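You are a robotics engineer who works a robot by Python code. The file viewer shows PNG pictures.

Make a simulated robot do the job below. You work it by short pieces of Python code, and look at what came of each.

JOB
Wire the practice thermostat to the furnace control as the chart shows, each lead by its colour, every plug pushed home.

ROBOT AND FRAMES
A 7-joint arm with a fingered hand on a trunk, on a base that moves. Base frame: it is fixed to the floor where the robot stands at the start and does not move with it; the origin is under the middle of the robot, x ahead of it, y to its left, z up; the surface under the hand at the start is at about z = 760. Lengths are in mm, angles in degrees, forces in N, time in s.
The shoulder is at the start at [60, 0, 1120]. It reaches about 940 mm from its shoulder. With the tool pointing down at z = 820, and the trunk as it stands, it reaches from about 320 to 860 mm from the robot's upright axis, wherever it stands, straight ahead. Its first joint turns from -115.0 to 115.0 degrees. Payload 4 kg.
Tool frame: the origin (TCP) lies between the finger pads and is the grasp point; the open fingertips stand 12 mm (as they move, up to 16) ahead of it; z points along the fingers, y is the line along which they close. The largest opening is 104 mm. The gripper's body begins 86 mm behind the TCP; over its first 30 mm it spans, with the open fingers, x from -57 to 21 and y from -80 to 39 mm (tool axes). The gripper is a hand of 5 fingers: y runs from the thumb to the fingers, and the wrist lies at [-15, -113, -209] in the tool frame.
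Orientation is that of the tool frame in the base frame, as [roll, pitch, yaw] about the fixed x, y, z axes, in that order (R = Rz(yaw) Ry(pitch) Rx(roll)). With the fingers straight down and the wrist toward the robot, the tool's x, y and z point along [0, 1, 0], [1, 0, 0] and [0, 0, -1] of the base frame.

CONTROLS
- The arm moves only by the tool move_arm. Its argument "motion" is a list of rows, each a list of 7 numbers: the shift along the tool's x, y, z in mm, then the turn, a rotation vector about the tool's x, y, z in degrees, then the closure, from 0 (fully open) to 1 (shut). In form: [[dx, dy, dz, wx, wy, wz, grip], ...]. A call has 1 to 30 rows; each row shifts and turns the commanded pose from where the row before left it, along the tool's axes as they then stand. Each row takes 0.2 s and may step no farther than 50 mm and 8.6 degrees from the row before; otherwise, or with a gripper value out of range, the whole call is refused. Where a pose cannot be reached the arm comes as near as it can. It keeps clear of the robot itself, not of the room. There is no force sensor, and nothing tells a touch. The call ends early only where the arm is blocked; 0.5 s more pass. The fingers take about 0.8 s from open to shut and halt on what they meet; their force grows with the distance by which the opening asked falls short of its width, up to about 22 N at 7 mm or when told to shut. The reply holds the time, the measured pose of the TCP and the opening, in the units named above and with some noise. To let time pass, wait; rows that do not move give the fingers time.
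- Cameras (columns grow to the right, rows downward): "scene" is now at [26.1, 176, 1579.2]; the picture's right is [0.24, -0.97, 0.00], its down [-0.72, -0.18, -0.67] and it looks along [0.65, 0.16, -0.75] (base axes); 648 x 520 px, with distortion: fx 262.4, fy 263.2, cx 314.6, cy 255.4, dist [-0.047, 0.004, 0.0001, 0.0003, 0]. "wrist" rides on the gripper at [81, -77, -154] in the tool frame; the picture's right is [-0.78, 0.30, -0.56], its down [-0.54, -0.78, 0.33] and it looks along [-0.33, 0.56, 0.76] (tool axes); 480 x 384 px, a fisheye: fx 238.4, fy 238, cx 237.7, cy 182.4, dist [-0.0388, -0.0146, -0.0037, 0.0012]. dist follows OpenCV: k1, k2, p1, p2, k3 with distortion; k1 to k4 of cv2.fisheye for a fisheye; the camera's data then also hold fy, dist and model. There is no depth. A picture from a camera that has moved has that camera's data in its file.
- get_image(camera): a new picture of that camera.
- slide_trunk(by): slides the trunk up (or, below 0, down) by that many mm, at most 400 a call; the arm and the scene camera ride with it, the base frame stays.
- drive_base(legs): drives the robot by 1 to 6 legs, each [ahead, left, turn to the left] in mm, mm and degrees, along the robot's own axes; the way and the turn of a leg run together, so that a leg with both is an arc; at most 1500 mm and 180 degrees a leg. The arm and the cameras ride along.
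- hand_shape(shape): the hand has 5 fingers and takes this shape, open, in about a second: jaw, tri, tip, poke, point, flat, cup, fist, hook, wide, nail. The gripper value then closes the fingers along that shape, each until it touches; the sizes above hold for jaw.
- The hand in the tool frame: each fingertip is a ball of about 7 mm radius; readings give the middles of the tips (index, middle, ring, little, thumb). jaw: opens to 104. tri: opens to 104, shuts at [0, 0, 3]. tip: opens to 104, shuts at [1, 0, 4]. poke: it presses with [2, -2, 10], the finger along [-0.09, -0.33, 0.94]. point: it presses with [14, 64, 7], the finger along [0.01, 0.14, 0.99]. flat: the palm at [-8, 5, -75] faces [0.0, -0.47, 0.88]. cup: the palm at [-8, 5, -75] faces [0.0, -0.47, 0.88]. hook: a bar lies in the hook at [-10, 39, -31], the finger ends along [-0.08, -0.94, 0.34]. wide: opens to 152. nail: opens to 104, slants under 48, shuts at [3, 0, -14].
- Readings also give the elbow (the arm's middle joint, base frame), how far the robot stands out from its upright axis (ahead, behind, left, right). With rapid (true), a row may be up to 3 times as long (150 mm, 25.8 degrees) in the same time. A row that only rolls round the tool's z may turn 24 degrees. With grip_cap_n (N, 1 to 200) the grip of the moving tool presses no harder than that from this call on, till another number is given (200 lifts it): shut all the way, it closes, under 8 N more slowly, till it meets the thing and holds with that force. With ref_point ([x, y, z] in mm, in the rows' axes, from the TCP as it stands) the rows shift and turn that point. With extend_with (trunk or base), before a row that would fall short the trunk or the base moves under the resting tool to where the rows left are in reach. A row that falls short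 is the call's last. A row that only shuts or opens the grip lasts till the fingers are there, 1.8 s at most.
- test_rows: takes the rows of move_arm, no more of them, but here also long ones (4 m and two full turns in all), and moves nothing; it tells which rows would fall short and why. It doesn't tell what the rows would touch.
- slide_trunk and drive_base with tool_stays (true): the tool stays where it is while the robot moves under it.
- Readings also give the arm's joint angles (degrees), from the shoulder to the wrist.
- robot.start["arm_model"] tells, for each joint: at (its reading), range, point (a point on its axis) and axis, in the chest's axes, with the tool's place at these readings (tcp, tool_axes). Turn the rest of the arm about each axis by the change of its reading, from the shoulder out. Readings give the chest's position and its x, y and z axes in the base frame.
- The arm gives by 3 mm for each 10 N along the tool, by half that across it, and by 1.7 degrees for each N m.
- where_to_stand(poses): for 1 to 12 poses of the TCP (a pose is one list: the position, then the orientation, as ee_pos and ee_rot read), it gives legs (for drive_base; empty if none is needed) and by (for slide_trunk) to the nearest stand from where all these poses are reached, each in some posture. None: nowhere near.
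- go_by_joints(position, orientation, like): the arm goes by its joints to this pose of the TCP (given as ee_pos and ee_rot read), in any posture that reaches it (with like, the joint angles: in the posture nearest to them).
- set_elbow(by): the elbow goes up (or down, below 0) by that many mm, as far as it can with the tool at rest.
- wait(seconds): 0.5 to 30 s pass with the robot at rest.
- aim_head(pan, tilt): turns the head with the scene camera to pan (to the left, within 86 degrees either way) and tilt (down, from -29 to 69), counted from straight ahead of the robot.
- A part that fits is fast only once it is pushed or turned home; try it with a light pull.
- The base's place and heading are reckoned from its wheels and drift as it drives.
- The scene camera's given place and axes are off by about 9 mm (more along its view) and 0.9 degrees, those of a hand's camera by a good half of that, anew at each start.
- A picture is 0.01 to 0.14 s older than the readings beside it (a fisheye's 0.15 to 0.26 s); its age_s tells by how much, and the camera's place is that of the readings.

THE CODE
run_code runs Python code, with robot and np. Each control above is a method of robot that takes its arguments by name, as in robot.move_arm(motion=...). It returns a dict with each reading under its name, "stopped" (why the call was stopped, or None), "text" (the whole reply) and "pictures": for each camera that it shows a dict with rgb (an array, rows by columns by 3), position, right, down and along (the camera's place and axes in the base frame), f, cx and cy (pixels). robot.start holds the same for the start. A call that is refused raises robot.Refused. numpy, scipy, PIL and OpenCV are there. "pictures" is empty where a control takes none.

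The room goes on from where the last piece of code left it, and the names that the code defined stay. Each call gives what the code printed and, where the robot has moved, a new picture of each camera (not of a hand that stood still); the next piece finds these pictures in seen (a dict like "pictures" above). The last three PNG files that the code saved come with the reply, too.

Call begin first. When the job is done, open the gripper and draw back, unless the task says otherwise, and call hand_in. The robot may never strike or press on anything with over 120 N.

Request:
begin()

```text
The code runs in /workdir/runs/start0.
time_s: 0.0
ee_pos: [420.8, 361.5, 1200.6]
ee_rot: [-180.0, 0.0, 90.0]
width: 103.5
shape: jaw
fingertips: [[5.2, 58.2, 2.4], [-11.8, 58.6, 3.7], [-27.7, 59.8, 0.1], [-42.7, 56.5, -18.7], [-0.2, -58.0, 2.2]]
joint angles: [-25.0, 15.1, 36.5, 85.6, -44.2, 67.0, 71.5]
elbow: [146.2, 39.1, 1459.3]
trunk travel left (down, up): [-700.0, 290.0]
robot x, y, heading: [1.0, -1.1, -0.1]
stands out: [497.0, 276.0, 396.0, 276.0]
chest position: [1.7, 1.9, 1118.9]
chest axes: [[1.0, 0.0, -0.0009], [0.0, 1.0, -0.0015], [0.0009, 0.0015, 1.0]]
head pan, tilt: [13.8, 48.1]
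at 0 s; pictures: scene, wrist
```

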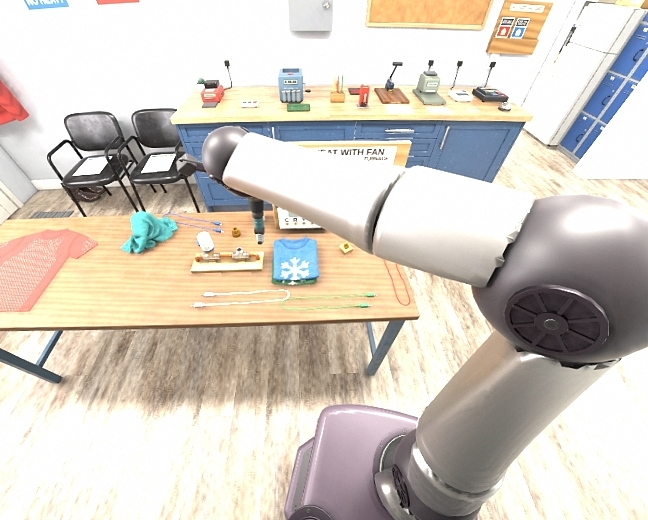

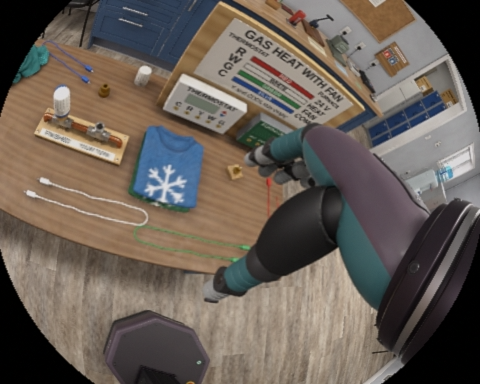

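```python
import json
from PIL import Image
s=robot.start
for k,v in s.items():
    if k!='pictures': print(k, v)
for c,p in s['pictures'].items():
    print(c,{k:v for k,v in p.items() if k!='rgb'})
    Image.fromarray(p['rgb']).resize((p['rgb'].shape[1]*3,p['rgb'].shape[0]*3),Image.LANCZOS).save(f'{c}0.png')
```

```text
stopped None
text time_s: 0.0
ee_pos: [420.8, 361.5, 1200.6]
ee_rot: [-180.0, 0.0, 90.0]
width: 103.5
shape: jaw
fingertips: [[5.2, 58.2, 2.4], [-11.8, 58.6, 3.7], [-27.7, 59.8, 0.1], [-42.7, 56.5, -18.7], [-0.2, -58.0, 2.2]]
joint angles: [-25.0, 15.1, 36.5, 85.6, -44.2, 67.0, 71.5]
elbow: [146.2, 39.1, 1459.3]
trunk travel left (down, up): [-700.0, 290.0]
robot x, y, heading: [1.0, -1.1, -0.1]
stands out: [497.0, 276.0, 396.0, 276.0]
chest position: [1.7, 1.9, 1118.9]
chest axes: [[1.0, 0.0, -0.0009], [0.0, 1.0, -0.0015], [0.0009, 0.0015, 1.0]]
head pan, tilt: [13.8, 48.1]
time_s 0.0
ee_pos [420.8, 361.5, 1200.6]
ee_rot [-180.0, 0.0, 90.0]
width 103.5
shape jaw
fingertips [[5.2, 58.2, 2.4], [-11.8, 58.6, 3.7], [-27.7, 59.8, 0.1], [-42.7, 56.5, -18.7], [-0.2, -58.0, 2.2]]
joint angles [-25.0, 15.1, 36.5, 85.6, -44.2, 67.0, 71.5]
elbow [146.2, 39.1, 1459.3]
trunk travel left (down, up) [-700.0, 290.0]
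robot x, y, heading [1.0, -1.1, -0.1]
stands out [497.0, 276.0, 396.0, 276.0]
chest position [1.7, 1.9, 1118.9]
chest axes [[1.0, 0.0, -0.0009], [0.0, 1.0, -0.0015], [0.0009, 0.0015, 1.0]]
head pan, tilt [13.8, 48.1]
arm_model {'at': [-25.01, 15.1, 36.53, 85.63, -44.15, 67.01, 71.51], 'range': [[-112.0, 112.0], [-18.0, 155.0], [-147.0, 147.0], [2.0, 152.0], [-164.0, 164.0], [-115.0, 115.0], [-172.0, 172.0]], 'point': [[59.1, -1.6, -99.8], [59.0, -1.7, 0.2], [83.7, 9.7, 101.6], [141.4, 36.3, 338.2], [193.8, 134.2, 323.3], [305.3, 342.0, 291.5], [347.4, 342.2, 235.7]], 'axis': [[0.0009, 0.0015, -1.0], [-0.4227, 0.9063, 0.001], [0.2352, 0.1087, 0.9658], [-0.8606, 0.485, 0.1551], [0.4682, 0.8735, -0.1333], [-0.7569, 0.3186, -0.5706], [0.6026, 0.0023, -0.7981]], 'slides': [False, False, False, False, False, False, False], 'tcp': [418.9, 357.6, 82.5], 'tool_axes': [[-0.0001, 1.0, 0.0028], [1.0, 0.0001, 0.001], [0.001, 0.0028, -1.0]]}
scene {'position': array([  26.1,  176. , 1579.2]), 'right': array([ 0.2381, -0.9712,  0.0013]), 'down': array([-0.7237, -0.1783, -0.6667]), 'along': array([ 0.6477,  0.1578, -0.7453]), 'f': 262.4, 'cx': 314.6, 'cy': 255.4, 'fy': 263.2, 'dist': array([-0.047 ,  0.004 ,  0.0001,  0.0003,  0.    ]), 'model': 'radial', 'age_s': 0.112}
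wrist {'position': array([ 344.1,  443.3, 1354.6]), 'right': array([ 0.2977, -0.7759,  0.5562]), 'down': array([-0.7777, -0.5351, -0.3301]), 'along': array([ 0.5537, -0.3343, -0.7627]), 'f': 238.4, 'cx': 237.7, 'cy': 182.4, 'fy': 238.0, 'dist': array([-0.0388, -0.0146, -0.0037,  0.0012]), 'model': 'fisheye', 'age_s': 0.209}
at 0 s; pictures: scene0.png, wrist0.png
```

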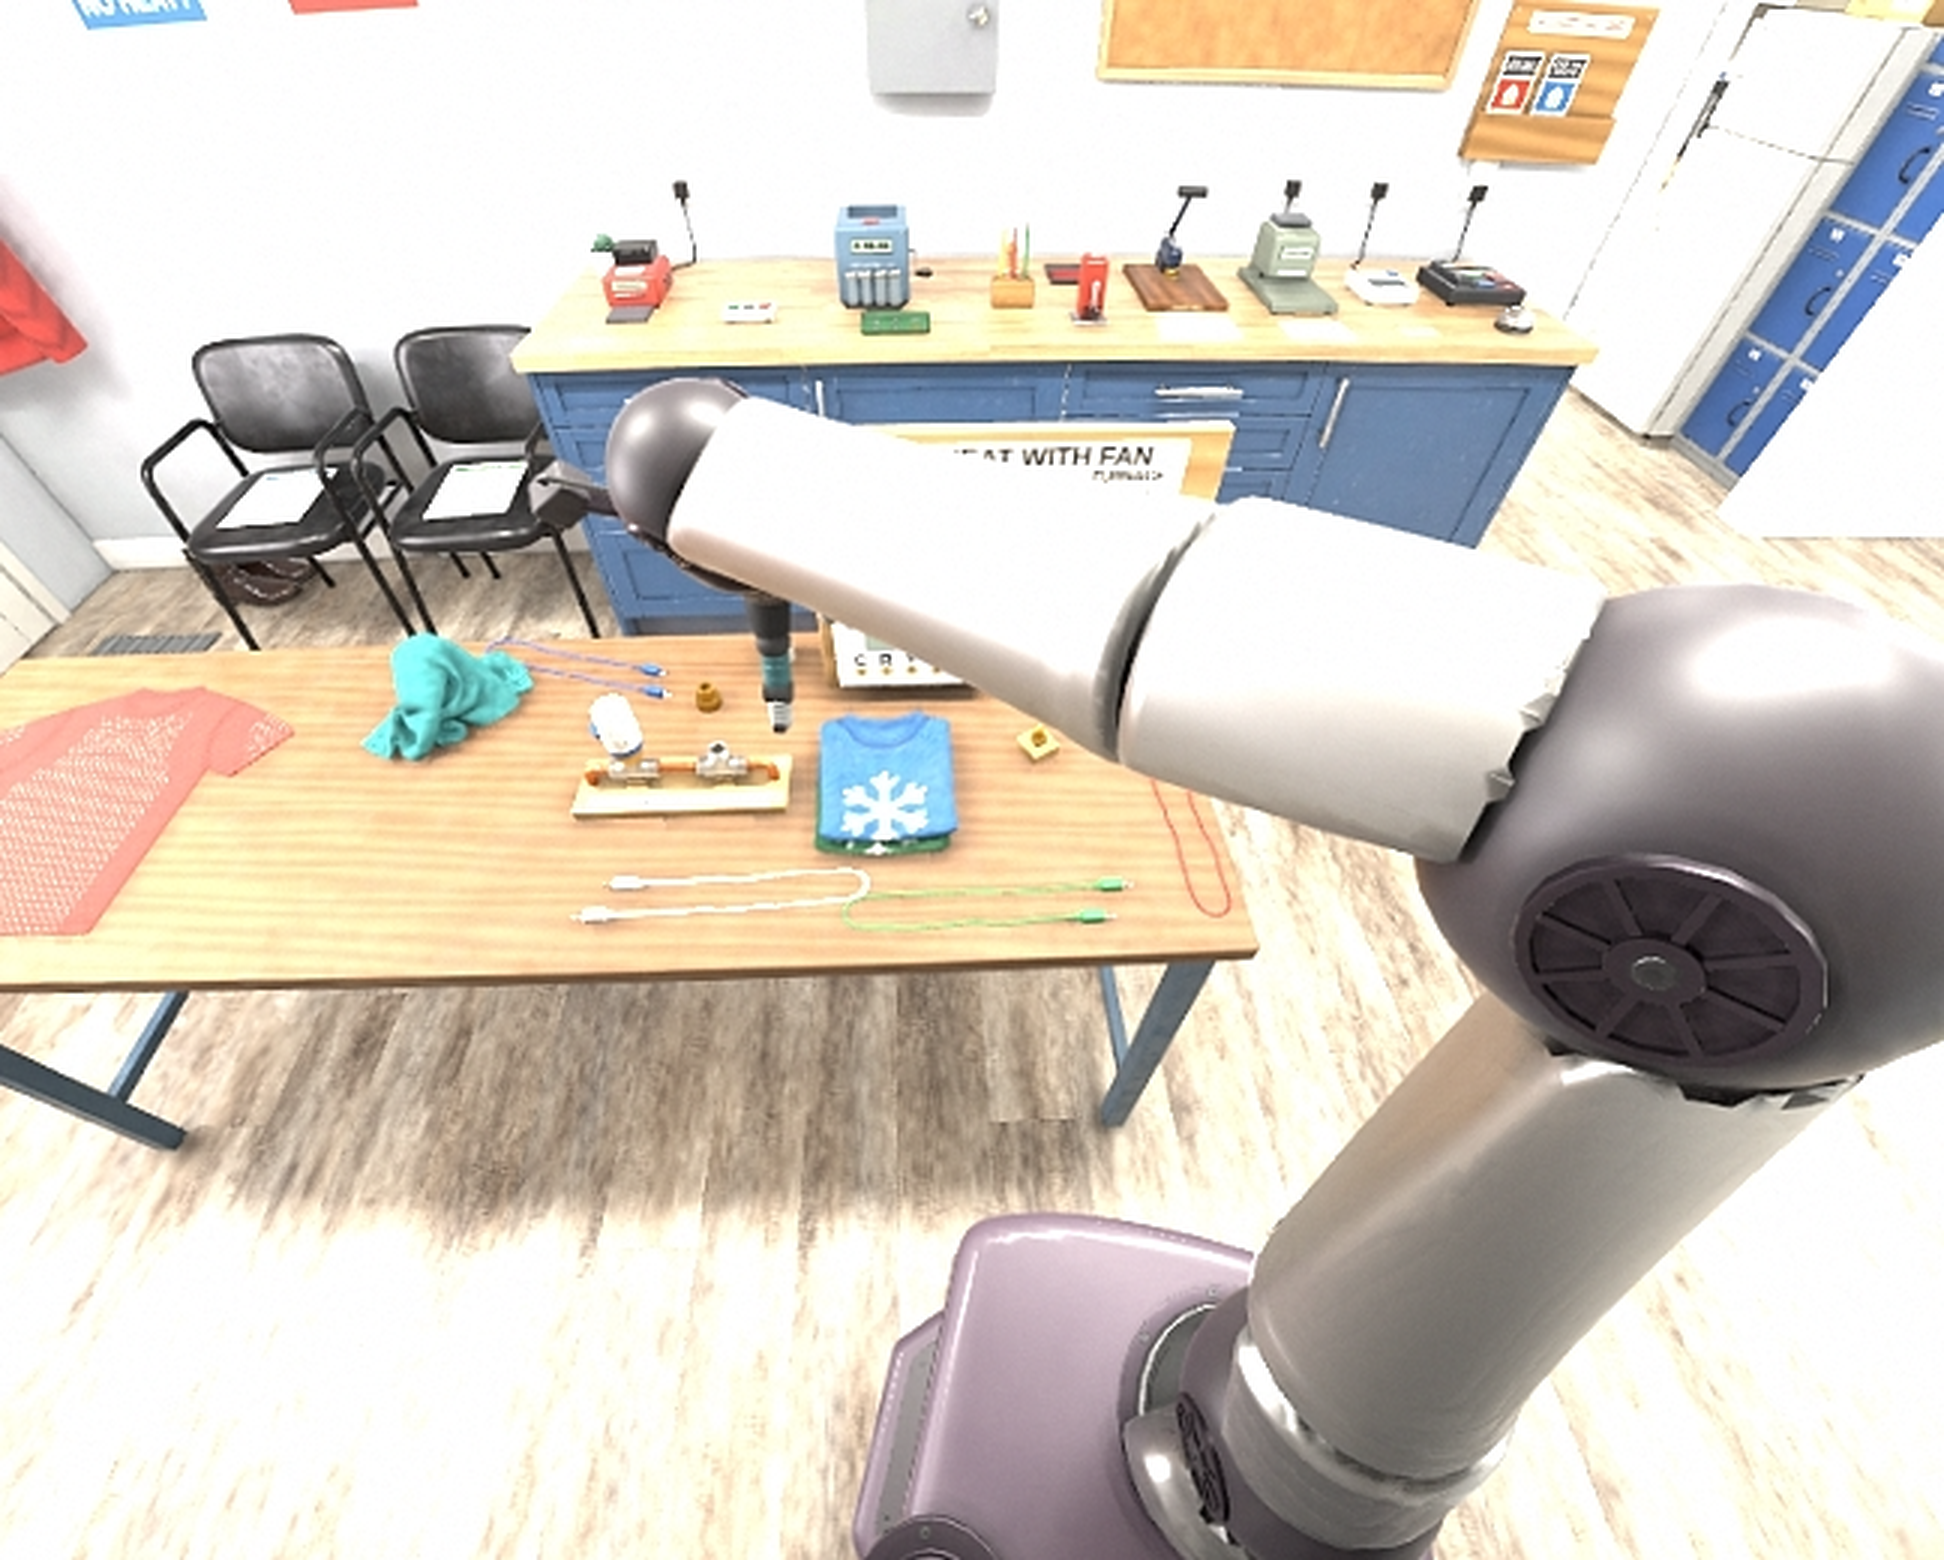

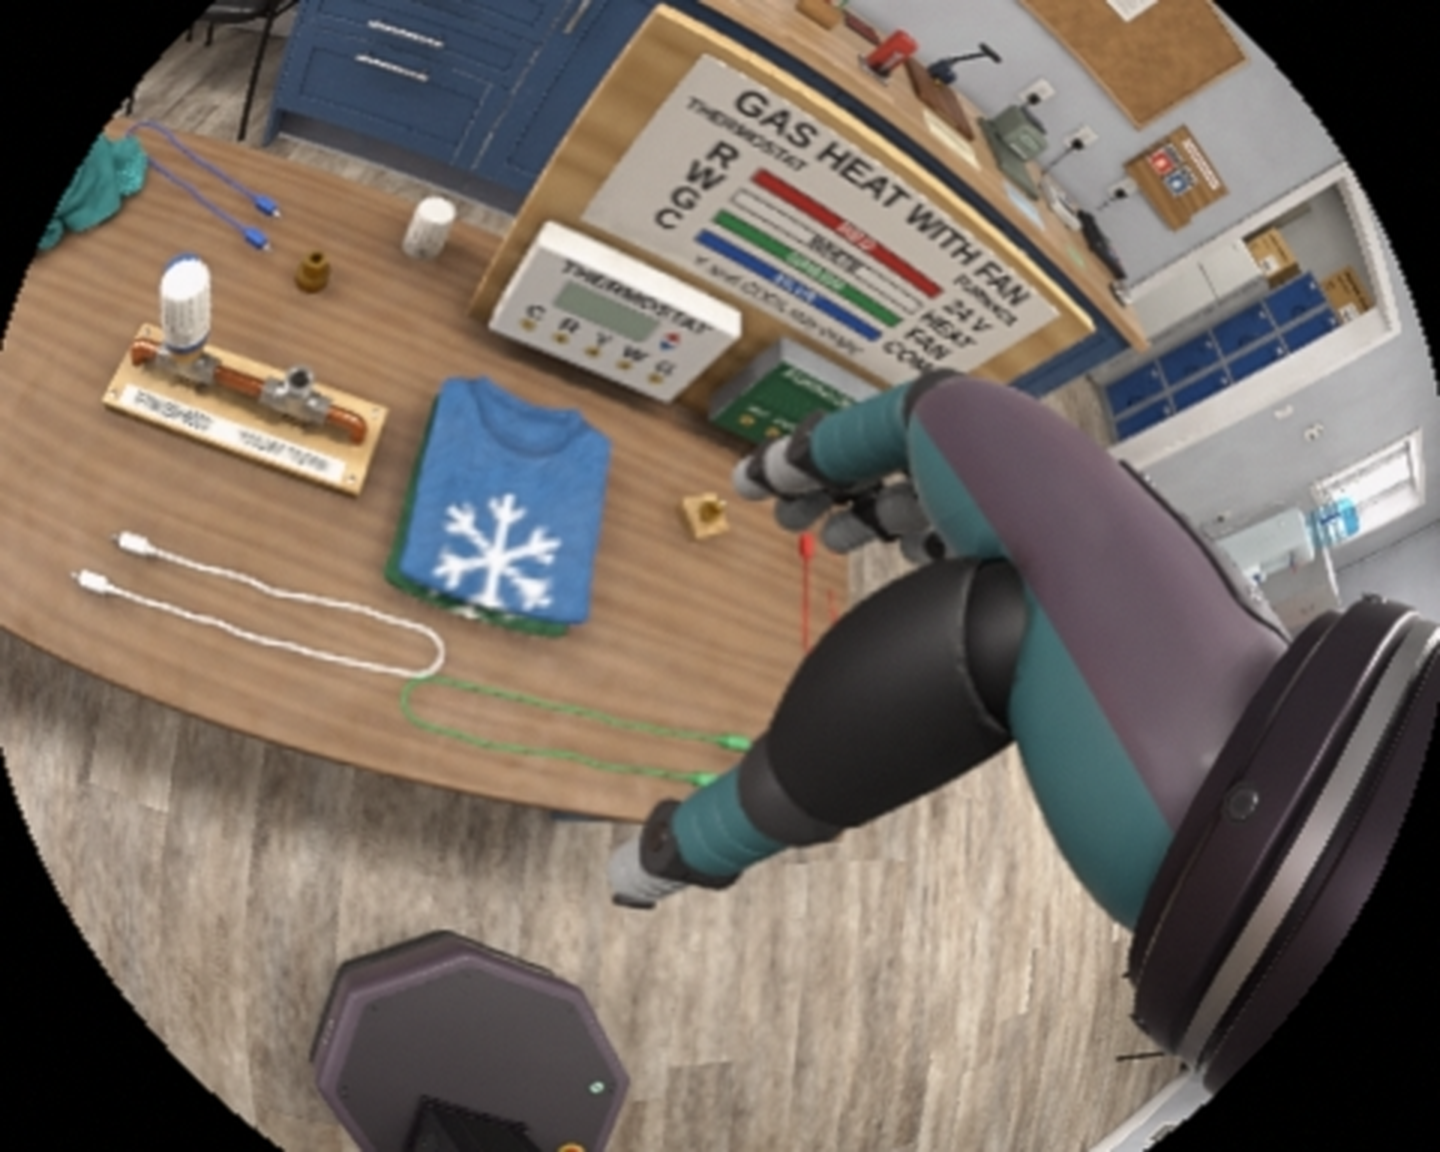

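```python
import cv2, time
from scipy.spatial.transform import Rotation as Rot
from PIL import Image, ImageDraw
np.set_printoptions(precision=2,suppress=True,linewidth=150)
def K_of(p): return np.array([[p['f'],0,p['cx']],[0,p['fy'],p['cy']],[0,0,1.]])
def Rc(p): return np.array([p['right'],p['down'],p['along']]).T
def ray(p,uv):
    uv=np.array(uv,float).reshape(-1,1,2)
    if p['model']=='fisheye':
        x=(uv[:,0,0]-p['cx'])/p['f']; y=(uv[:,0,1]-p['cy'])/p['fy']
        td=np.hypot(x,y); th=td.copy(); k=p['dist']
        for i in range(20):
            th=td/(1+k[0]*th**2+k[1]*th**4+k[2]*th**6+k[3]*th**8)
        s=np.sin(th)/np.maximum(td,1e-9)
        d=np.c_[x*s,y*s,np.cos(th)]
    else:
        n=cv2.undistortPointsIter(uv,K_of(p),np.array(p['dist'],float),None,None,(cv2.TERM_CRITERIA_COUNT,50,0))[:,0]
        d=np.c_[n,np.ones(len(n))]; d/=np.linalg.norm(d,axis=1)[:,None]
    return d@Rc(p).T
def proj(p,X):
    X=np.array(X,float).reshape(-1,3)
    c=(X-p['position'])@Rc(p)
    if p['model']=='fisheye':
        r=np.hypot(c[:,0],c[:,1]); th=np.arctan2(r,c[:,2]); k=p['dist']
        td=th*(1+k[0]*th**2+k[1]*th**4+k[2]*th**6+k[3]*th**8)
        s=td/np.maximum(r,1e-9)
        return np.c_[p['cx']+p['f']*c[:,0]*s,p['cy']+p['fy']*c[:,1]*s]
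    else:
        x=c[:,0]/c[:,2]; y=c[:,1]/c[:,2]; k=p['dist']; r2=x*x+y*y
        g=1+k[0]*r2+k[1]*r2**2+k[4]*r2**3
        xd=x*g+2*k[2]*x*y+k[3]*(r2+2*x*x); yd=y*g+k[2]*(r2+2*y*y)+2*k[3]*x*y
        return np.c_[p['cx']+p['f']*xd,p['cy']+p['fy']*yd]
def onz(p,uv,z=760):
    d=ray(p,uv); t=(z-p['position'][2])/d[:,2]
    return p['position']+d*t[:,None]
def tri(obs):
    A=np.zeros((3,3)); b=np.zeros(3)
    for p,uv in obs:
        d=ray(p,uv)[0]; M=np.eye(3)-np.outer(d,d); A+=M; b+=M@p['position']
    X=np.linalg.solve(A,b)
    return X,[ (proj(p,X)[0]-np.array(uv)).round(1) for p,uv in obs]
P0=robot.start['pictures']
def s3(u,v): return ((u+.5)/3-.5,(v+.5)/3-.5)
pts={'white1':((625,883),(133,543)),'white2':((594,915),(93,582)),'green1':((1112,884),(735,742)),'blue1':((652,669),(266,206)),'blue2':((653,692),(257,238)),'brass':((708,697),(314,272)),'C':((860,672),(529,324)),'R':((886,671),(561,337)),'thermBL':((838,686),(490,322)),'boardTR':((1232,424),(1092,322)),'yel':((1040,738),(710,510))}
for k,(a,b) in pts.items():
    print(k,tri([(P0['scene'],s3(*a)),(P0['wrist'],s3(*b))]),onz(P0['scene'],s3(*a)),onz(P0['wrist'],s3(*b)))
for uv in [(1257,950),(0,983),(600,638),(20,660),(1190,790)]:
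    print(uv,onz(P0['scene'],s3(*uv)))
```

```text
white1 (array([433.38, 660.09, 804.74]), [array([ 0.5, -0.1]), array([-0.6,  0. ])]) [[455.83 689.75 760.  ]] [[441.89 676.09 760.  ]]
white2 (array([386.25, 674.6 , 802.51]), [array([ 0.6, -0.1]), array([-0.6, -0. ])]) [[405.02 703.77 760.  ]] [[390.67 690.61 760.  ]]
green1 (array([573.71, 106.09, 797.36]), [array([-0., -0.]), array([0., 0.])]) [[599.83 102.68 760.  ]] [[589.18  83.59 760.  ]]
blue1 (array([732.64, 766.65, 860.3 ]), [array([ 0.2, -0.3]), array([-0.4,  0.3])]) [[829.12 849.13 760.  ]] [[813.56 832.06 760.  ]]
blue2 (array([709.7 , 756.22, 840.89]), [array([ 0.8, -0.5]), array([-1.2,  0.3])]) [[780.9  821.85 760.  ]] [[770.97 803.21 760.  ]]
brass (array([715.55, 678.22, 842.07]), [array([ 0.1, -0.2]), array([-0.3,  0.3])]) [[790.69 733.97 760.  ]] [[776.59 715.87 760.  ]]
C (array([782.01, 478.69, 871.61]), [array([-0. , -0.2]), array([-0.1,  0.2])]) [[900.04 525.99 760.  ]] [[884.39 487.13 760.  ]]
R (array([798.26, 447.5 , 865.24]), [array([-0.1, -0. ]), array([0.1, 0.1])]) [[912.   487.07 760.  ]] [[896.01 448.88 760.  ]]
thermBL (array([782.12, 512.42, 840.73]), [array([ 0.2, -0.5]), array([-0.6,  0.6])]) [[861.12 548.95 760.  ]] [[854.47 523.   760.  ]]
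boardTR (array([ 972.94,   65.72, 1174.92]), [array([-0.1, -0. ]), array([0. , 0.1])]) [[1944.58  -47.89  760.  ]] [[2425.15 -805.36  760.  ]]
yel (array([772.01, 225.92, 815.17]), [array([-0.1, -0. ]), array([0.1, 0.1])]) [[825.77 229.29 760.  ]] [[815.87 203.95 760.  ]]
(1257, 950) [[548.1  -72.08 760.  ]]
(0, 983) [[ 136.62 1357.98  760.  ]]
(600, 638) [[879.3  971.62 760.  ]]
(20, 660) [[ 597.64 1947.81  760.  ]]
(1190, 790) [[777.75  13.93 760.  ]]
at 0 s; pictures: none, as the robot has not moved
```

```python
def Rof(r): return Rot.from_euler('xyz',r,degrees=True).as_matrix()
def eul(R): return Rot.from_matrix(R).as_euler('xyz',degrees=True)
LAST={}
def upd(r):
    global LAST
    LAST=r
    if r.get('stopped'): print('STOPPED:',r['stopped'])
    return r
def st(r=None):
    r=r or LAST
    print({k:r[k] for k in ['time_s','ee_pos','ee_rot','width','joint angles','elbow','robot x, y, heading','chest position'] if k in r})
def save(p,name,scale=3,box=None):
    im=Image.fromarray(p['rgb'] if isinstance(p,dict) else p)
    if box: im=im.crop(box)
    im.resize((int(im.width*scale),int(im.height*scale)),Image.BICUBIC).save(name)
r=upd(robot.drive_base(legs=[[0,0,16],[120,100,0]])); print(r['text'])
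r=upd(robot.aim_head(pan=0,tilt=45)); print(r.keys(), r['pictures'].keys())
```

```text
time_s: 2.7
ee_pos: [396.2, 590.6, 1200.4]
ee_rot: [-179.8, 0.2, 105.7]
width: 103.8
shape: jaw
fingertips: [[5.2, 58.2, 2.4], [-11.8, 58.6, 3.7], [-27.7, 59.8, 0.1], [-42.7, 56.5, -18.7], [-0.2, -58.0, 2.2]]
joint angles: [-25.0, 15.2, 36.5, 85.4, -44.2, 67.2, 71.4]
elbow: [214.6, 204.7, 1456.3]
trunk travel left (down, up): [-700.0, 290.0]
robot x, y, heading: [87.2, 125.8, 15.7]
stands out: [498.0, 276.0, 397.0, 276.0]
chest position: [88.1, 132.2, 1118.4]
chest axes: [[0.9627, 0.2704, -0.0011], [-0.2704, 0.9627, -0.0017], [0.0006, 0.002, 1.0]]
head pan, tilt: [13.8, 48.1]
dict_keys(['stopped', 'text', 'time_s', 'ee_pos', 'ee_rot', 'width', 'shape', 'fingertips', 'joint angles', 'elbow', 'trunk travel left (down, up)', 'robot x, y, heading', 'stands out', 'chest position', 'chest axes', 'head pan, tilt', 'pictures']) dict_keys([])
at 4 s; pictures: scene, wrist
```

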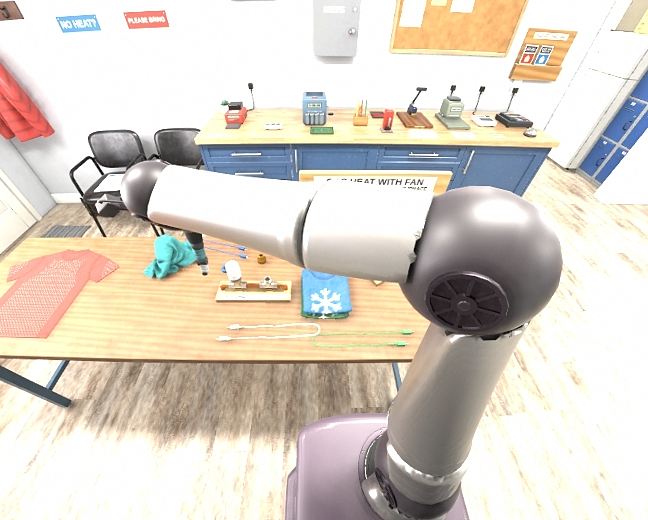

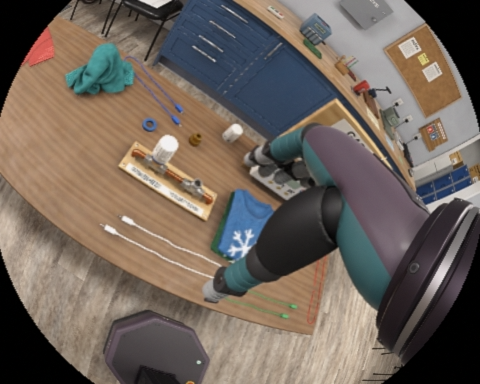

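```python
TH=np.radians(15.0)
U=np.array([np.cos(TH),np.sin(TH),0]); V=np.array([-np.sin(TH),np.cos(TH),0]); Z=np.array([0,0,1.])
W=np.array([U,V,Z]).T   # table->base
def B(p): return W@np.array(p,float)
def T(p): return np.array(p,float)@W
def Rgrasp(pin_heading,tilt):
    # pin_heading: deg in table frame; tilt: fingers lean toward the pin from straight down
    h=np.radians(pin_heading); a=np.radians(tilt)
    d=B([np.cos(h),np.sin(h),0])
    z=np.sin(a)*d-np.cos(a)*Z; x=np.cos(a)*d+np.sin(a)*Z
    return np.array([x,np.cross(z,x),z]).T
GRIP=0.0
CMD=None
def meas(r=None):
    r=r or LAST
    return np.array(r['ee_pos'],float),Rof(r['ee_rot'])
def sync():
    global CMD
    CMD=meas()
def mkrows(p0,R0,p1,R1,g0,g1=None,step=45,astep=8,n=None):
    if g1 is None: g1=g0
    rv=Rot.from_matrix(R0.T@R1).as_rotvec()
    if n is None: n=max(1,int(np.ceil(np.linalg.norm(p1-p0)/step)),int(np.ceil(np.degrees(np.linalg.norm(rv))/astep)))
    rows=[]; R=R0.copy(); dR=Rot.from_rotvec(rv/n).as_matrix()
    for i in range(n):
        rows.append([*(R.T@((p1-p0)/n)),*np.degrees(rv/n),g0+(g1-g0)*(i+1)/n]); R=R@dR
    return [[float(x) for x in r] for r in rows]
def goto(p=None,R=None,g=None,step=45,astep=8,test=False,quiet=False,**kw):
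    global CMD,GRIP
    p0,R0=CMD
    p=p0 if p is None else np.array(p,float); R=R0 if R is None else R
    rows=mkrows(p0,R0,p,R,GRIP,g,step,astep)
    if test:
        t=robot.test_rows(motion=rows[:30]); print(t['text']); return t
    for i in range(0,len(rows),30):
        r=upd(robot.move_arm(motion=rows[i:i+30],**kw))
        if r['stopped']:
            GRIP=rows[min(i+29,len(rows)-1)][6]; sync(); print(r['text']); return r
    CMD=(p,R)
    if g is not None: GRIP=g
    pm,Rm=meas()
    e=T(pm-p); ea=np.degrees(Rot.from_matrix(Rm@R.T).as_rotvec())@W
    if not quiet or np.linalg.norm(e)>3: print('at',T(pm),'err',e,'aerr',ea,'w',r['width'],'q',r['joint angles'])
    if np.linalg.norm(e)>8: print(r['text'])
    return r
def pic(c='wrist'):
    r=robot.get_image(camera=c); return r['pictures'][c]
sync()
P1=dict(seen)
for k,(a,b,c,d) in {'white1':((625,883),(133,543),(235,326),(128,221)),'white2':((594,915),(93,582),(224,338),(110,230)),'green1':((1112,884),(735,742),(406,332),(292,306)),'blue1':((652,669),(266,206),(241,248),(179,108)),'blue2':((653,692),(257,238),(242,257),(176,121))}.items():
    X,e=tri([(P0['scene'],s3(*a)),(P0['wrist'],s3(*b)),(P1['scene'],c),(P1['wrist'],d)]); print(k,T(X),e)
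print(T(CMD[0]))
goto(B([680,150,1050]),Rgrasp(0,45),test=True)
```

```text
white1 [592.51 528.92 799.5 ] [array([ 0.2, -0. ]), array([-0.9, -0.8]), array([-0. ,  0.8]), array([1. , 0.1])]
white2 [550.37 555.97 796.56] [array([0.1, 0.2]), array([-1. , -0.9]), array([0.1, 0.6]), array([1.1, 0.2])]
green1 [583.35 -44.81 793.18] [array([-0.6,  0.2]), array([-1.1, -0.4]), array([0.9, 0.3]), array([1., 0.])]
blue1 [972.79 584.92 797.18] [array([-0.1,  0.7]), array([-0.9, -1.8]), array([1. , 0.6]), array([0.8, 0.2])]
blue2 [917.45 567.36 802.39] [array([0.3, 0.5]), array([-1.9, -0.9]), array([ 1.1, -0.2]), array([0.5, 0.1])]
[ 535.41  467.76 1200.7 ]
every row is in reach
fingertips at the last pose, as now bent (base frame): [[638.0, 266.0, 1052.0], [627.0, 262.0, 1039.0], [613.0, 258.0, 1030.0], [589.0, 254.0, 1033.0], [603.0, 378.0, 1049.0]]
at 4 s; pictures: scene, wrist
```

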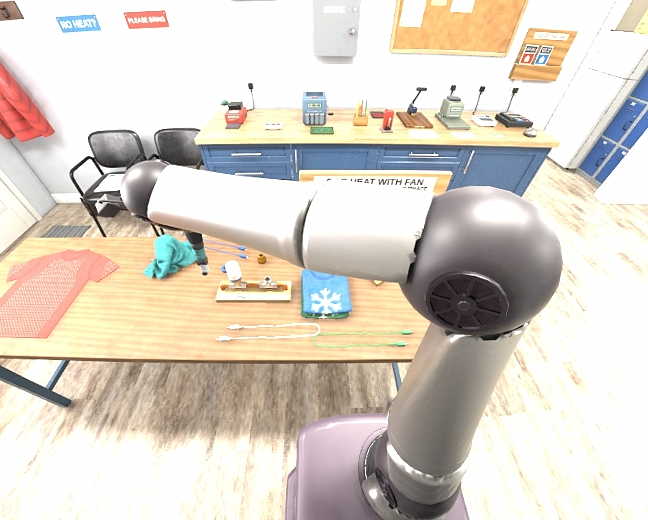

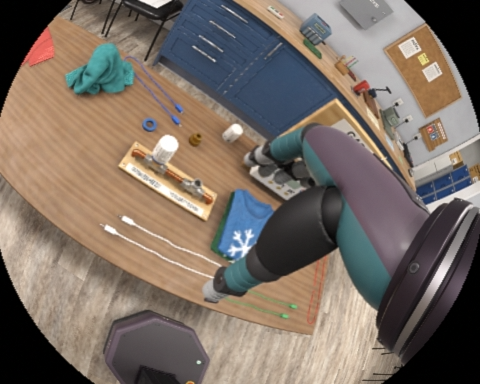

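```python
r=goto(B([720,100,1030]),Rgrasp(0,45))
r=upd(robot.hand_shape(shape='tip')); print(r['text'])
p=pic(); save(p,'a.png',3); A1=p
```

```text
at [ 717.53   98.44 1029.4 ] err [-2.47 -1.56 -0.6 ] aerr [ 0.  -0.3  0.1] w 103.8 q [-54.7, 38.1, -50.1, 111.1, -56.2, 25.2, 173.4]
time_s: 9.2
ee_pos: [667.6, 280.7, 1029.7]
ee_rot: [-179.9, -45.2, 14.6]
width: 97.6
shape: tip
fingertips: [[0.2, 58.1, 2.2], [-9.2, -3.4, -42.4], [-25.3, -6.9, -50.3], [-36.5, -8.9, -54.7], [-0.2, -58.0, 2.2]]
joint angles: [-54.6, 38.1, -49.7, 110.8, -55.6, 26.0, 173.1]
elbow: [218.6, 348.1, 1393.6]
trunk travel left (down, up): [-700.0, 290.0]
robot x, y, heading: [87.4, 126.1, 15.7]
stands out: [615.0, 276.0, 276.0, 276.0]
chest position: [88.2, 130.5, 1121.2]
chest axes: [[0.9627, 0.2705, -0.0013], [-0.2705, 0.9627, -0.0013], [0.0009, 0.0016, 1.0]]
head pan, tilt: [0.1, 44.9]
at 9 s; pictures: scene, wrist, a.png
```

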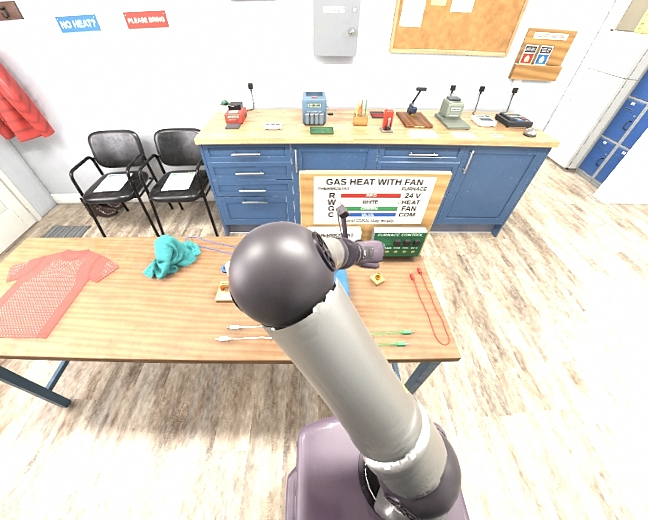

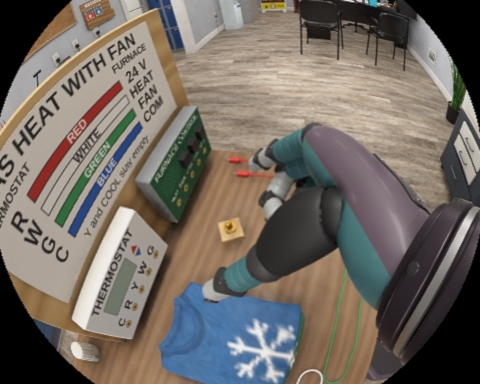

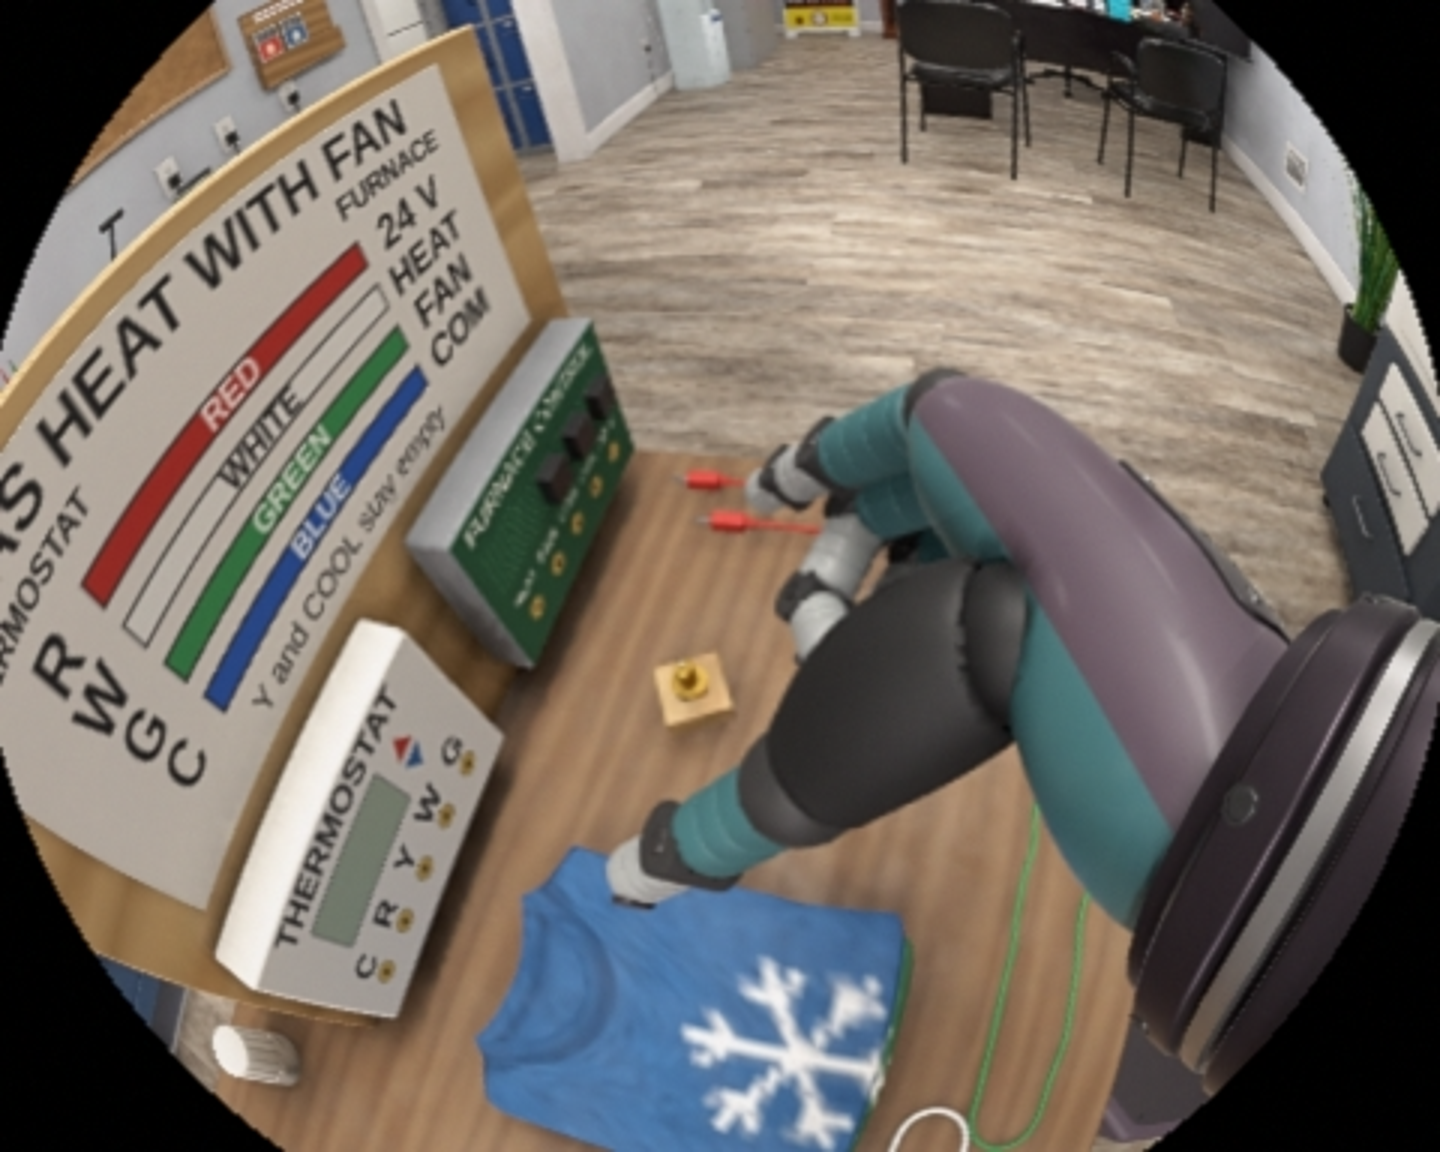

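```python
AM=robot.start['arm_model']
Q0=np.array(AM['at']); QR=np.array(AM['range']); AP=np.array(AM['point']); AX=np.array(AM['axis']); AX/=np.linalg.norm(AX,axis=1)[:,None]
def fk_chest(q):
    R=np.eye(3); t=np.zeros(3); pts=[];axs=[]
    for i in range(7):
        pts.append(R@AP[i]+t); axs.append(R@AX[i])
        Ri=Rot.from_rotvec(AX[i]*np.radians(q[i]-Q0[i])).as_matrix()
        t=t+R@(AP[i]-Ri@AP[i]); R=R@Ri
    return R@np.array(AM['tcp'])+t, R@np.array(AM['tool_axes']).T, np.array(pts), np.array(axs)
def chest(r=None):
    r=r or LAST
    return np.array(r['chest position']),np.array(r['chest axes']).T
def fk(q,ch=None):
    c,C=ch or chest(); p,R,pts,axs=fk_chest(q)
    return c+C@p,C@R,c+pts@C.T,axs@C.T
p,R,pts,axs=fk(LAST['joint angles']); print(p,eul(R),LAST['ee_pos'],LAST['ee_rot'])
# camera in tool
pm,Rm=np.array(robot.start['ee_pos']),Rof(robot.start['ee_rot'])
w=P0['wrist']; CT=Rm.T@(w['position']-pm); CR=Rm.T@Rc(w); print(CT,CR)
pm,Rm=meas(); w=A1; print(Rm.T@(w['position']-pm),Rm.T@Rc(w))
VIEWS=[A1]
r=goto(B([760,-20,960]),Rgrasp(0,55))
A2=pic(); save(A2,'a.png',3)
r=goto(B([760,120,930]),Rgrasp(0,65))
A3=pic(); save(A3,'b.png',3)
```

```text
[ 666.18  279.69 1031.35] [-179.81  -45.25   14.63] [667.6, 280.7, 1029.7] [-179.9, -45.2, 14.6]
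[  81.8  -76.7 -154. ] [[-0.78 -0.54 -0.33]
 [ 0.3  -0.78  0.55]
 [-0.56  0.33  0.76]]
[  81.21  -77.22 -155.23] [[-0.78 -0.53 -0.33]
 [ 0.3  -0.78  0.56]
 [-0.56  0.33  0.76]]
at [757.03 -20.74 958.7 ] err [-2.97 -0.74 -1.3 ] aerr [ 0.17 -0.    0.25] w 97.6 q [-48.2, 74.3, -68.9, 110.2, -24.1, -12.9, 166.8]
at [758.01 118.55 931.1 ] err [-1.99 -1.45  1.1 ] aerr [-0.04 -0.2  -0.19] w 97.6 q [-69.0, 89.7, -69.6, 106.2, 5.0, 2.3, 166.1]
at 15 s; pictures: scene, wrist, a.png, b.png
```

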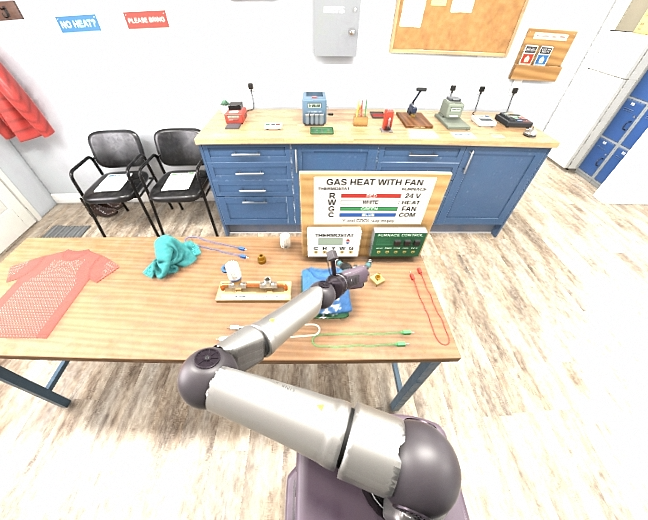

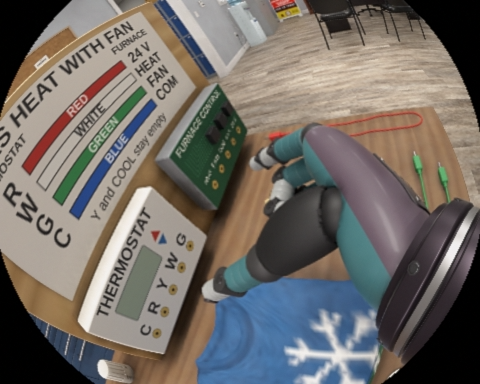

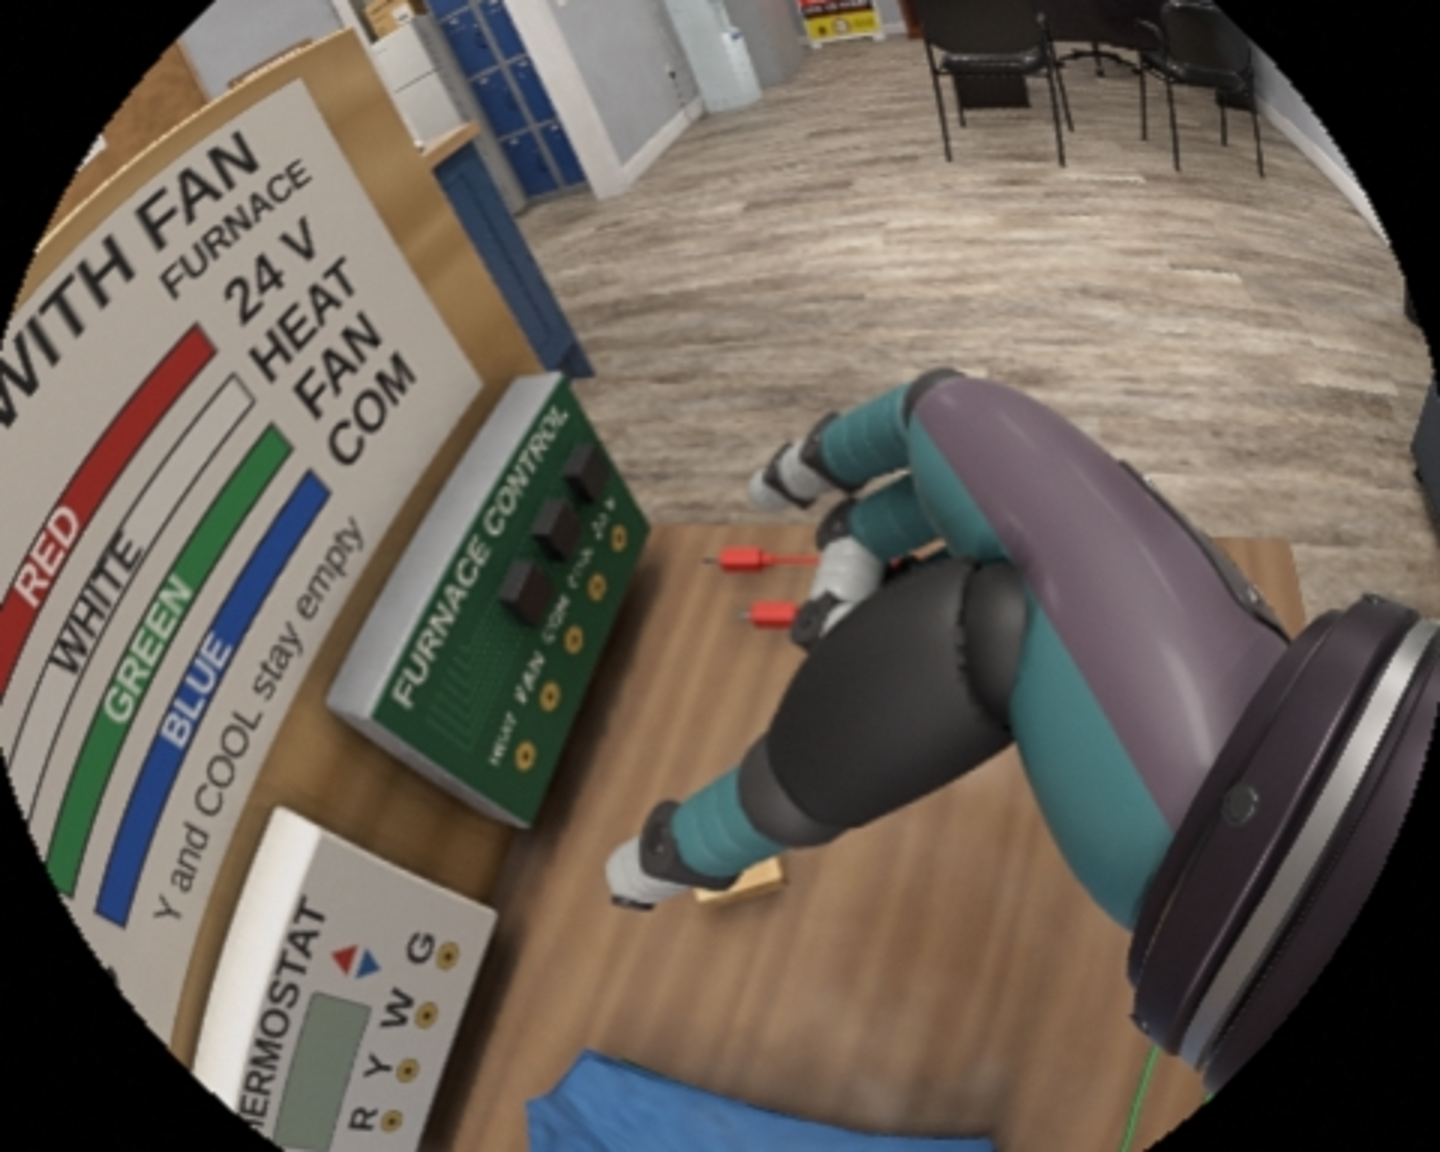

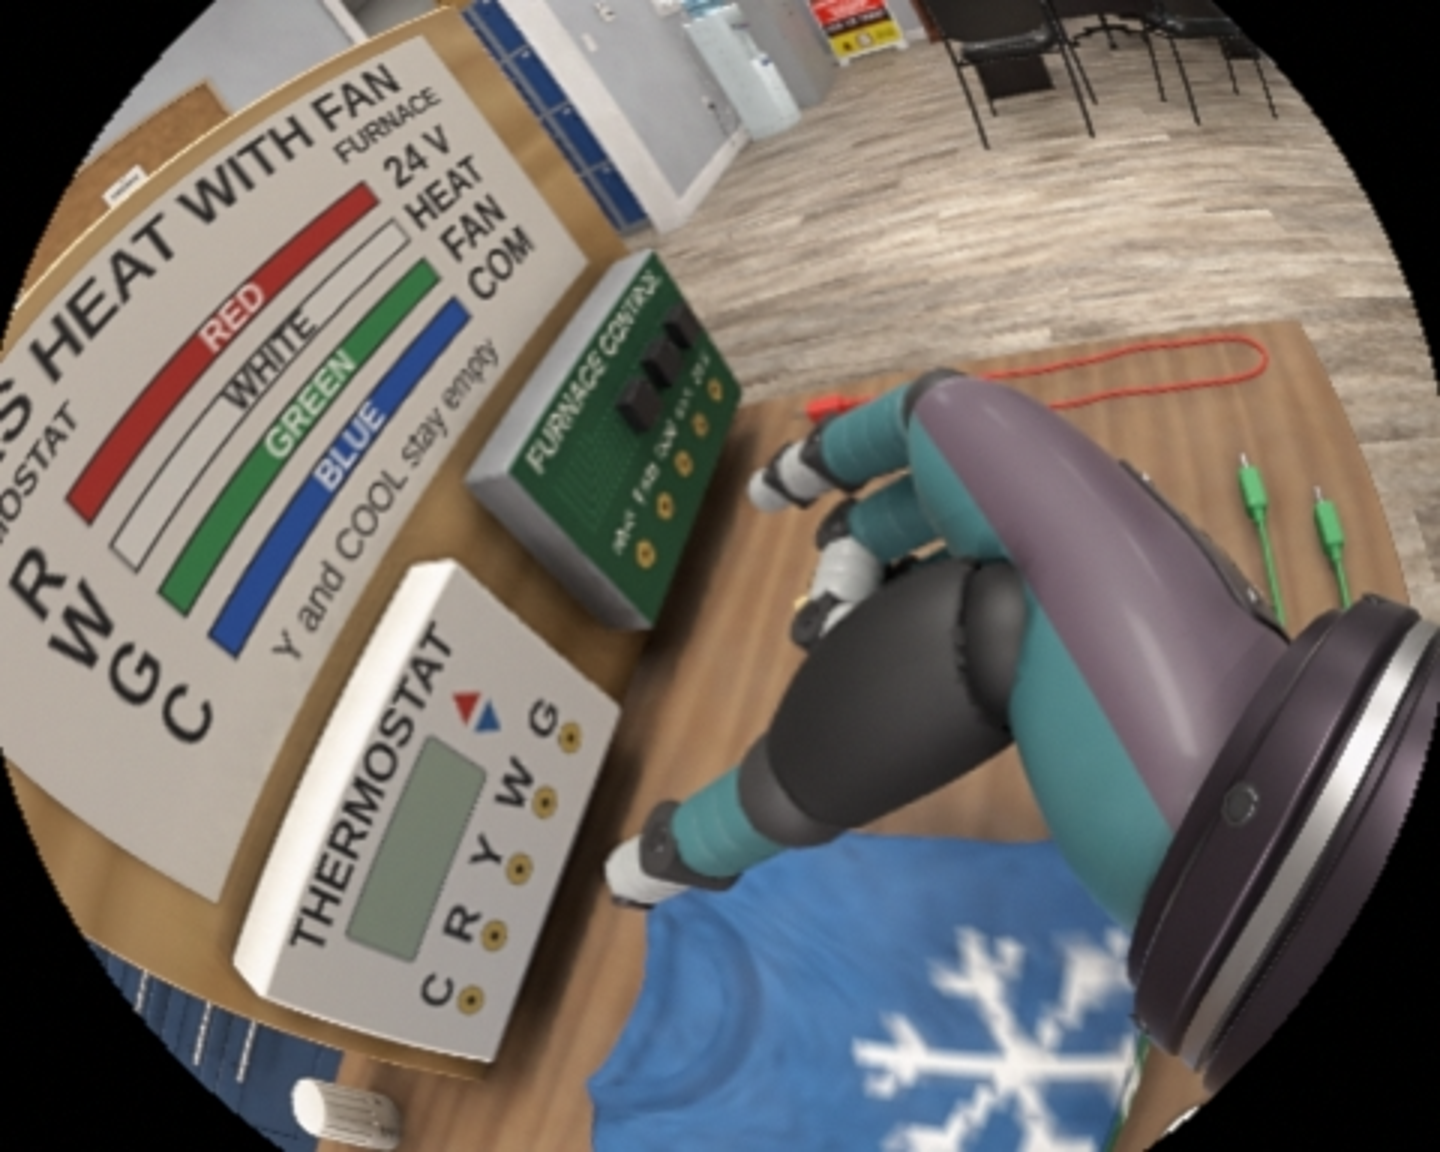

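```python
obs={
'C':[(386,971),None,(470,1000)],'R':[(403,920),(391,1121),(494,936)],'Y':[(425,868),(407,1071),(518,869)],'W':[(446,815),(427,1015),(544,803)],'G':[(467,763),(447,956),(569,738)],
'HEAT':[(538,606),(525,756),(645,554)],'FAN':[(558,563),(549,696),(665,506)],'COM':[(577,524),(573,640),(684,464)],'COOL':[(597,486),(597,587),(701,425)],'24V':[(615,452),(618,538),(715,389)],
'fBL':[(531,668),(528,823),(649,625)],'fTL':[(450,549),(374,714),(507,475)],'fTR':[(591,322),(565,376),(654,250)],'fBR':[(636,449),(651,527),(743,397)],
'tBR':[(503,737),(497,914),(620,711)],'tTR':[(406,631),(322,828),(452,561)],'tBL':[(397,1016),None,(493,1060)],'tTL':[(252,988),None,(268,997)],
'redA':[(706,481),(741,559),(826,408)],'redB':[(728,521),(772,615),None],
'chartTR':[(437,63),(301,79),(420,36)],'chartBR':[(530,318),(483,384),(587,263)],'chartBL':[(206,909),None,(218,902)],
'redbar':[(357,243),(199,324),(364,182)],'bluebar':[(222,711),(122,926),(236,658)]}
PT={}
for k,l in obs.items():
    X,e=tri([(p,s3(*uv)) for p,uv in zip([A1,A2,A3],l) if uv]); PT[k]=T(X); print(k,T(X),np.round(e,1).tolist())
for ks in (['C','R','Y','W','G','tBR','tTR','tBL','tTL'],['HEAT','FAN','COM','COOL','24V','fBL','fTL','fTR','fBR'],['chartTR','chartBR','chartBL','redbar','bluebar']):
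    X=np.array([PT[k] for k in ks]); u,s,vt=np.linalg.svd(X-X.mean(0)); n=vt[2]*np.sign(vt[2][0]); print(n,s,np.degrees(np.arcsin(n[2])),np.degrees(np.arctan2(n[1],n[0])))
S1=seen['scene']; save(S1,'a.png',6,(180,160,470,370))
```

```text
C [912.41 246.21 822.64] [[-0.4, 0.4], [0.5, -0.5]]
R [919.11 209.56 815.65] [[-0.4, 0.1], [-0.4, -0.0], [0.9, -0.2]]
Y [917.33 171.12 818.51] [[-0.7, -0.1], [-0.3, 0.2], [1.2, -0.2]]
W [918.76 133.07 817.52] [[-0.6, -0.1], [-0.5, 0.1], [1.1, -0.1]]
G [918.97  95.55 818.92] [[-0.4, -0.2], [-0.3, 0.1], [0.9, 0.0]]
HEAT [918.32 -24.89 822.4 ] [[-0.3, -0.2], [-0.1, 0.1], [0.4, 0.1]]
FAN [918.24 -61.57 823.91] [[-0.1, -0.3], [0.0, 0.2], [0.2, 0.2]]
COM [918.72 -98.24 823.89] [[0.0, -0.4], [0.1, 0.3], [-0.1, 0.3]]
COOL [ 917.67 -134.75  825.42] [[-0.1, -0.3], [0.2, 0.2], [0.0, 0.2]]
24V [ 915.38 -168.29  829.55] [[-0.2, -0.4], [0.2, 0.4], [0.1, 0.1]]
fBL [922.3    6.35 791.61] [[-0.2, -1.2], [-0.2, 0.7], [0.5, 0.6]]
fTL [921.89   5.77 924.95] [[-0.5, -0.4], [-1.2, 0.3], [1.7, 0.1]]
fTR [ 916.95 -198.97  932.83] [[0.7, -0.4], [-1.1, -0.1], [0.2, 0.5]]
fBR [ 926.43 -211.26  788.61] [[-0.8, -0.1], [0.5, 0.3], [0.4, -0.2]]
tBR [921.67  62.46 788.12] [[-0.5, -0.3], [-0.1, 0.2], [0.7, 0.1]]
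tTR [918.67  62.46 927.32] [[-0.7, -0.6], [-1.6, 0.5], [2.4, 0.2]]
tBL [911.62 277.41 794.06] [[-0.3, 0.4], [0.4, -0.5]]
tTL [918.75 281.64 922.76] [[-0.2, 0.2], [0.3, -0.3]]
redA [ 861.77 -201.46  769.37] [[-0.6, -0.5], [0.9, 0.5], [-0.1, 0.0]]
redB [ 830.65 -162.29  767.42] [[-0.4, -0.1], [0.6, 0.1]]
chartTR [ 955.81 -179.67 1154.87] [[0.3, -0.3], [-1.6, -0.5], [1.1, 0.7]]
chartBR [ 954.96 -179.98  949.4 ] [[0.1, 0.1], [-0.8, -0.4], [0.5, 0.3]]
chartBL [944.68 254.3  947.42] [[-0.4, 0.6], [0.5, -0.6]]
redbar [ 953.65  -66.59 1086.74] [[0.6, -0.9], [-1.9, -0.0], [1.1, 1.0]]
bluebar [953.08 154.91 982.45] [[-0.3, -0.3], [-0.8, -0.0], [1.2, 0.4]]
[ 1.    0.03 -0.01] [247.89 146.44   6.69] -0.7183749490744614 1.450292924616368
[ 1.   -0.    0.02] [240.1  148.22   9.15] 1.047854673529272 -0.23082667802574544
[ 1.    0.02 -0.01] [411.94 149.34   4.64] -0.3086836190707032 1.0165320554202186
at 15 s; pictures: a.png
```

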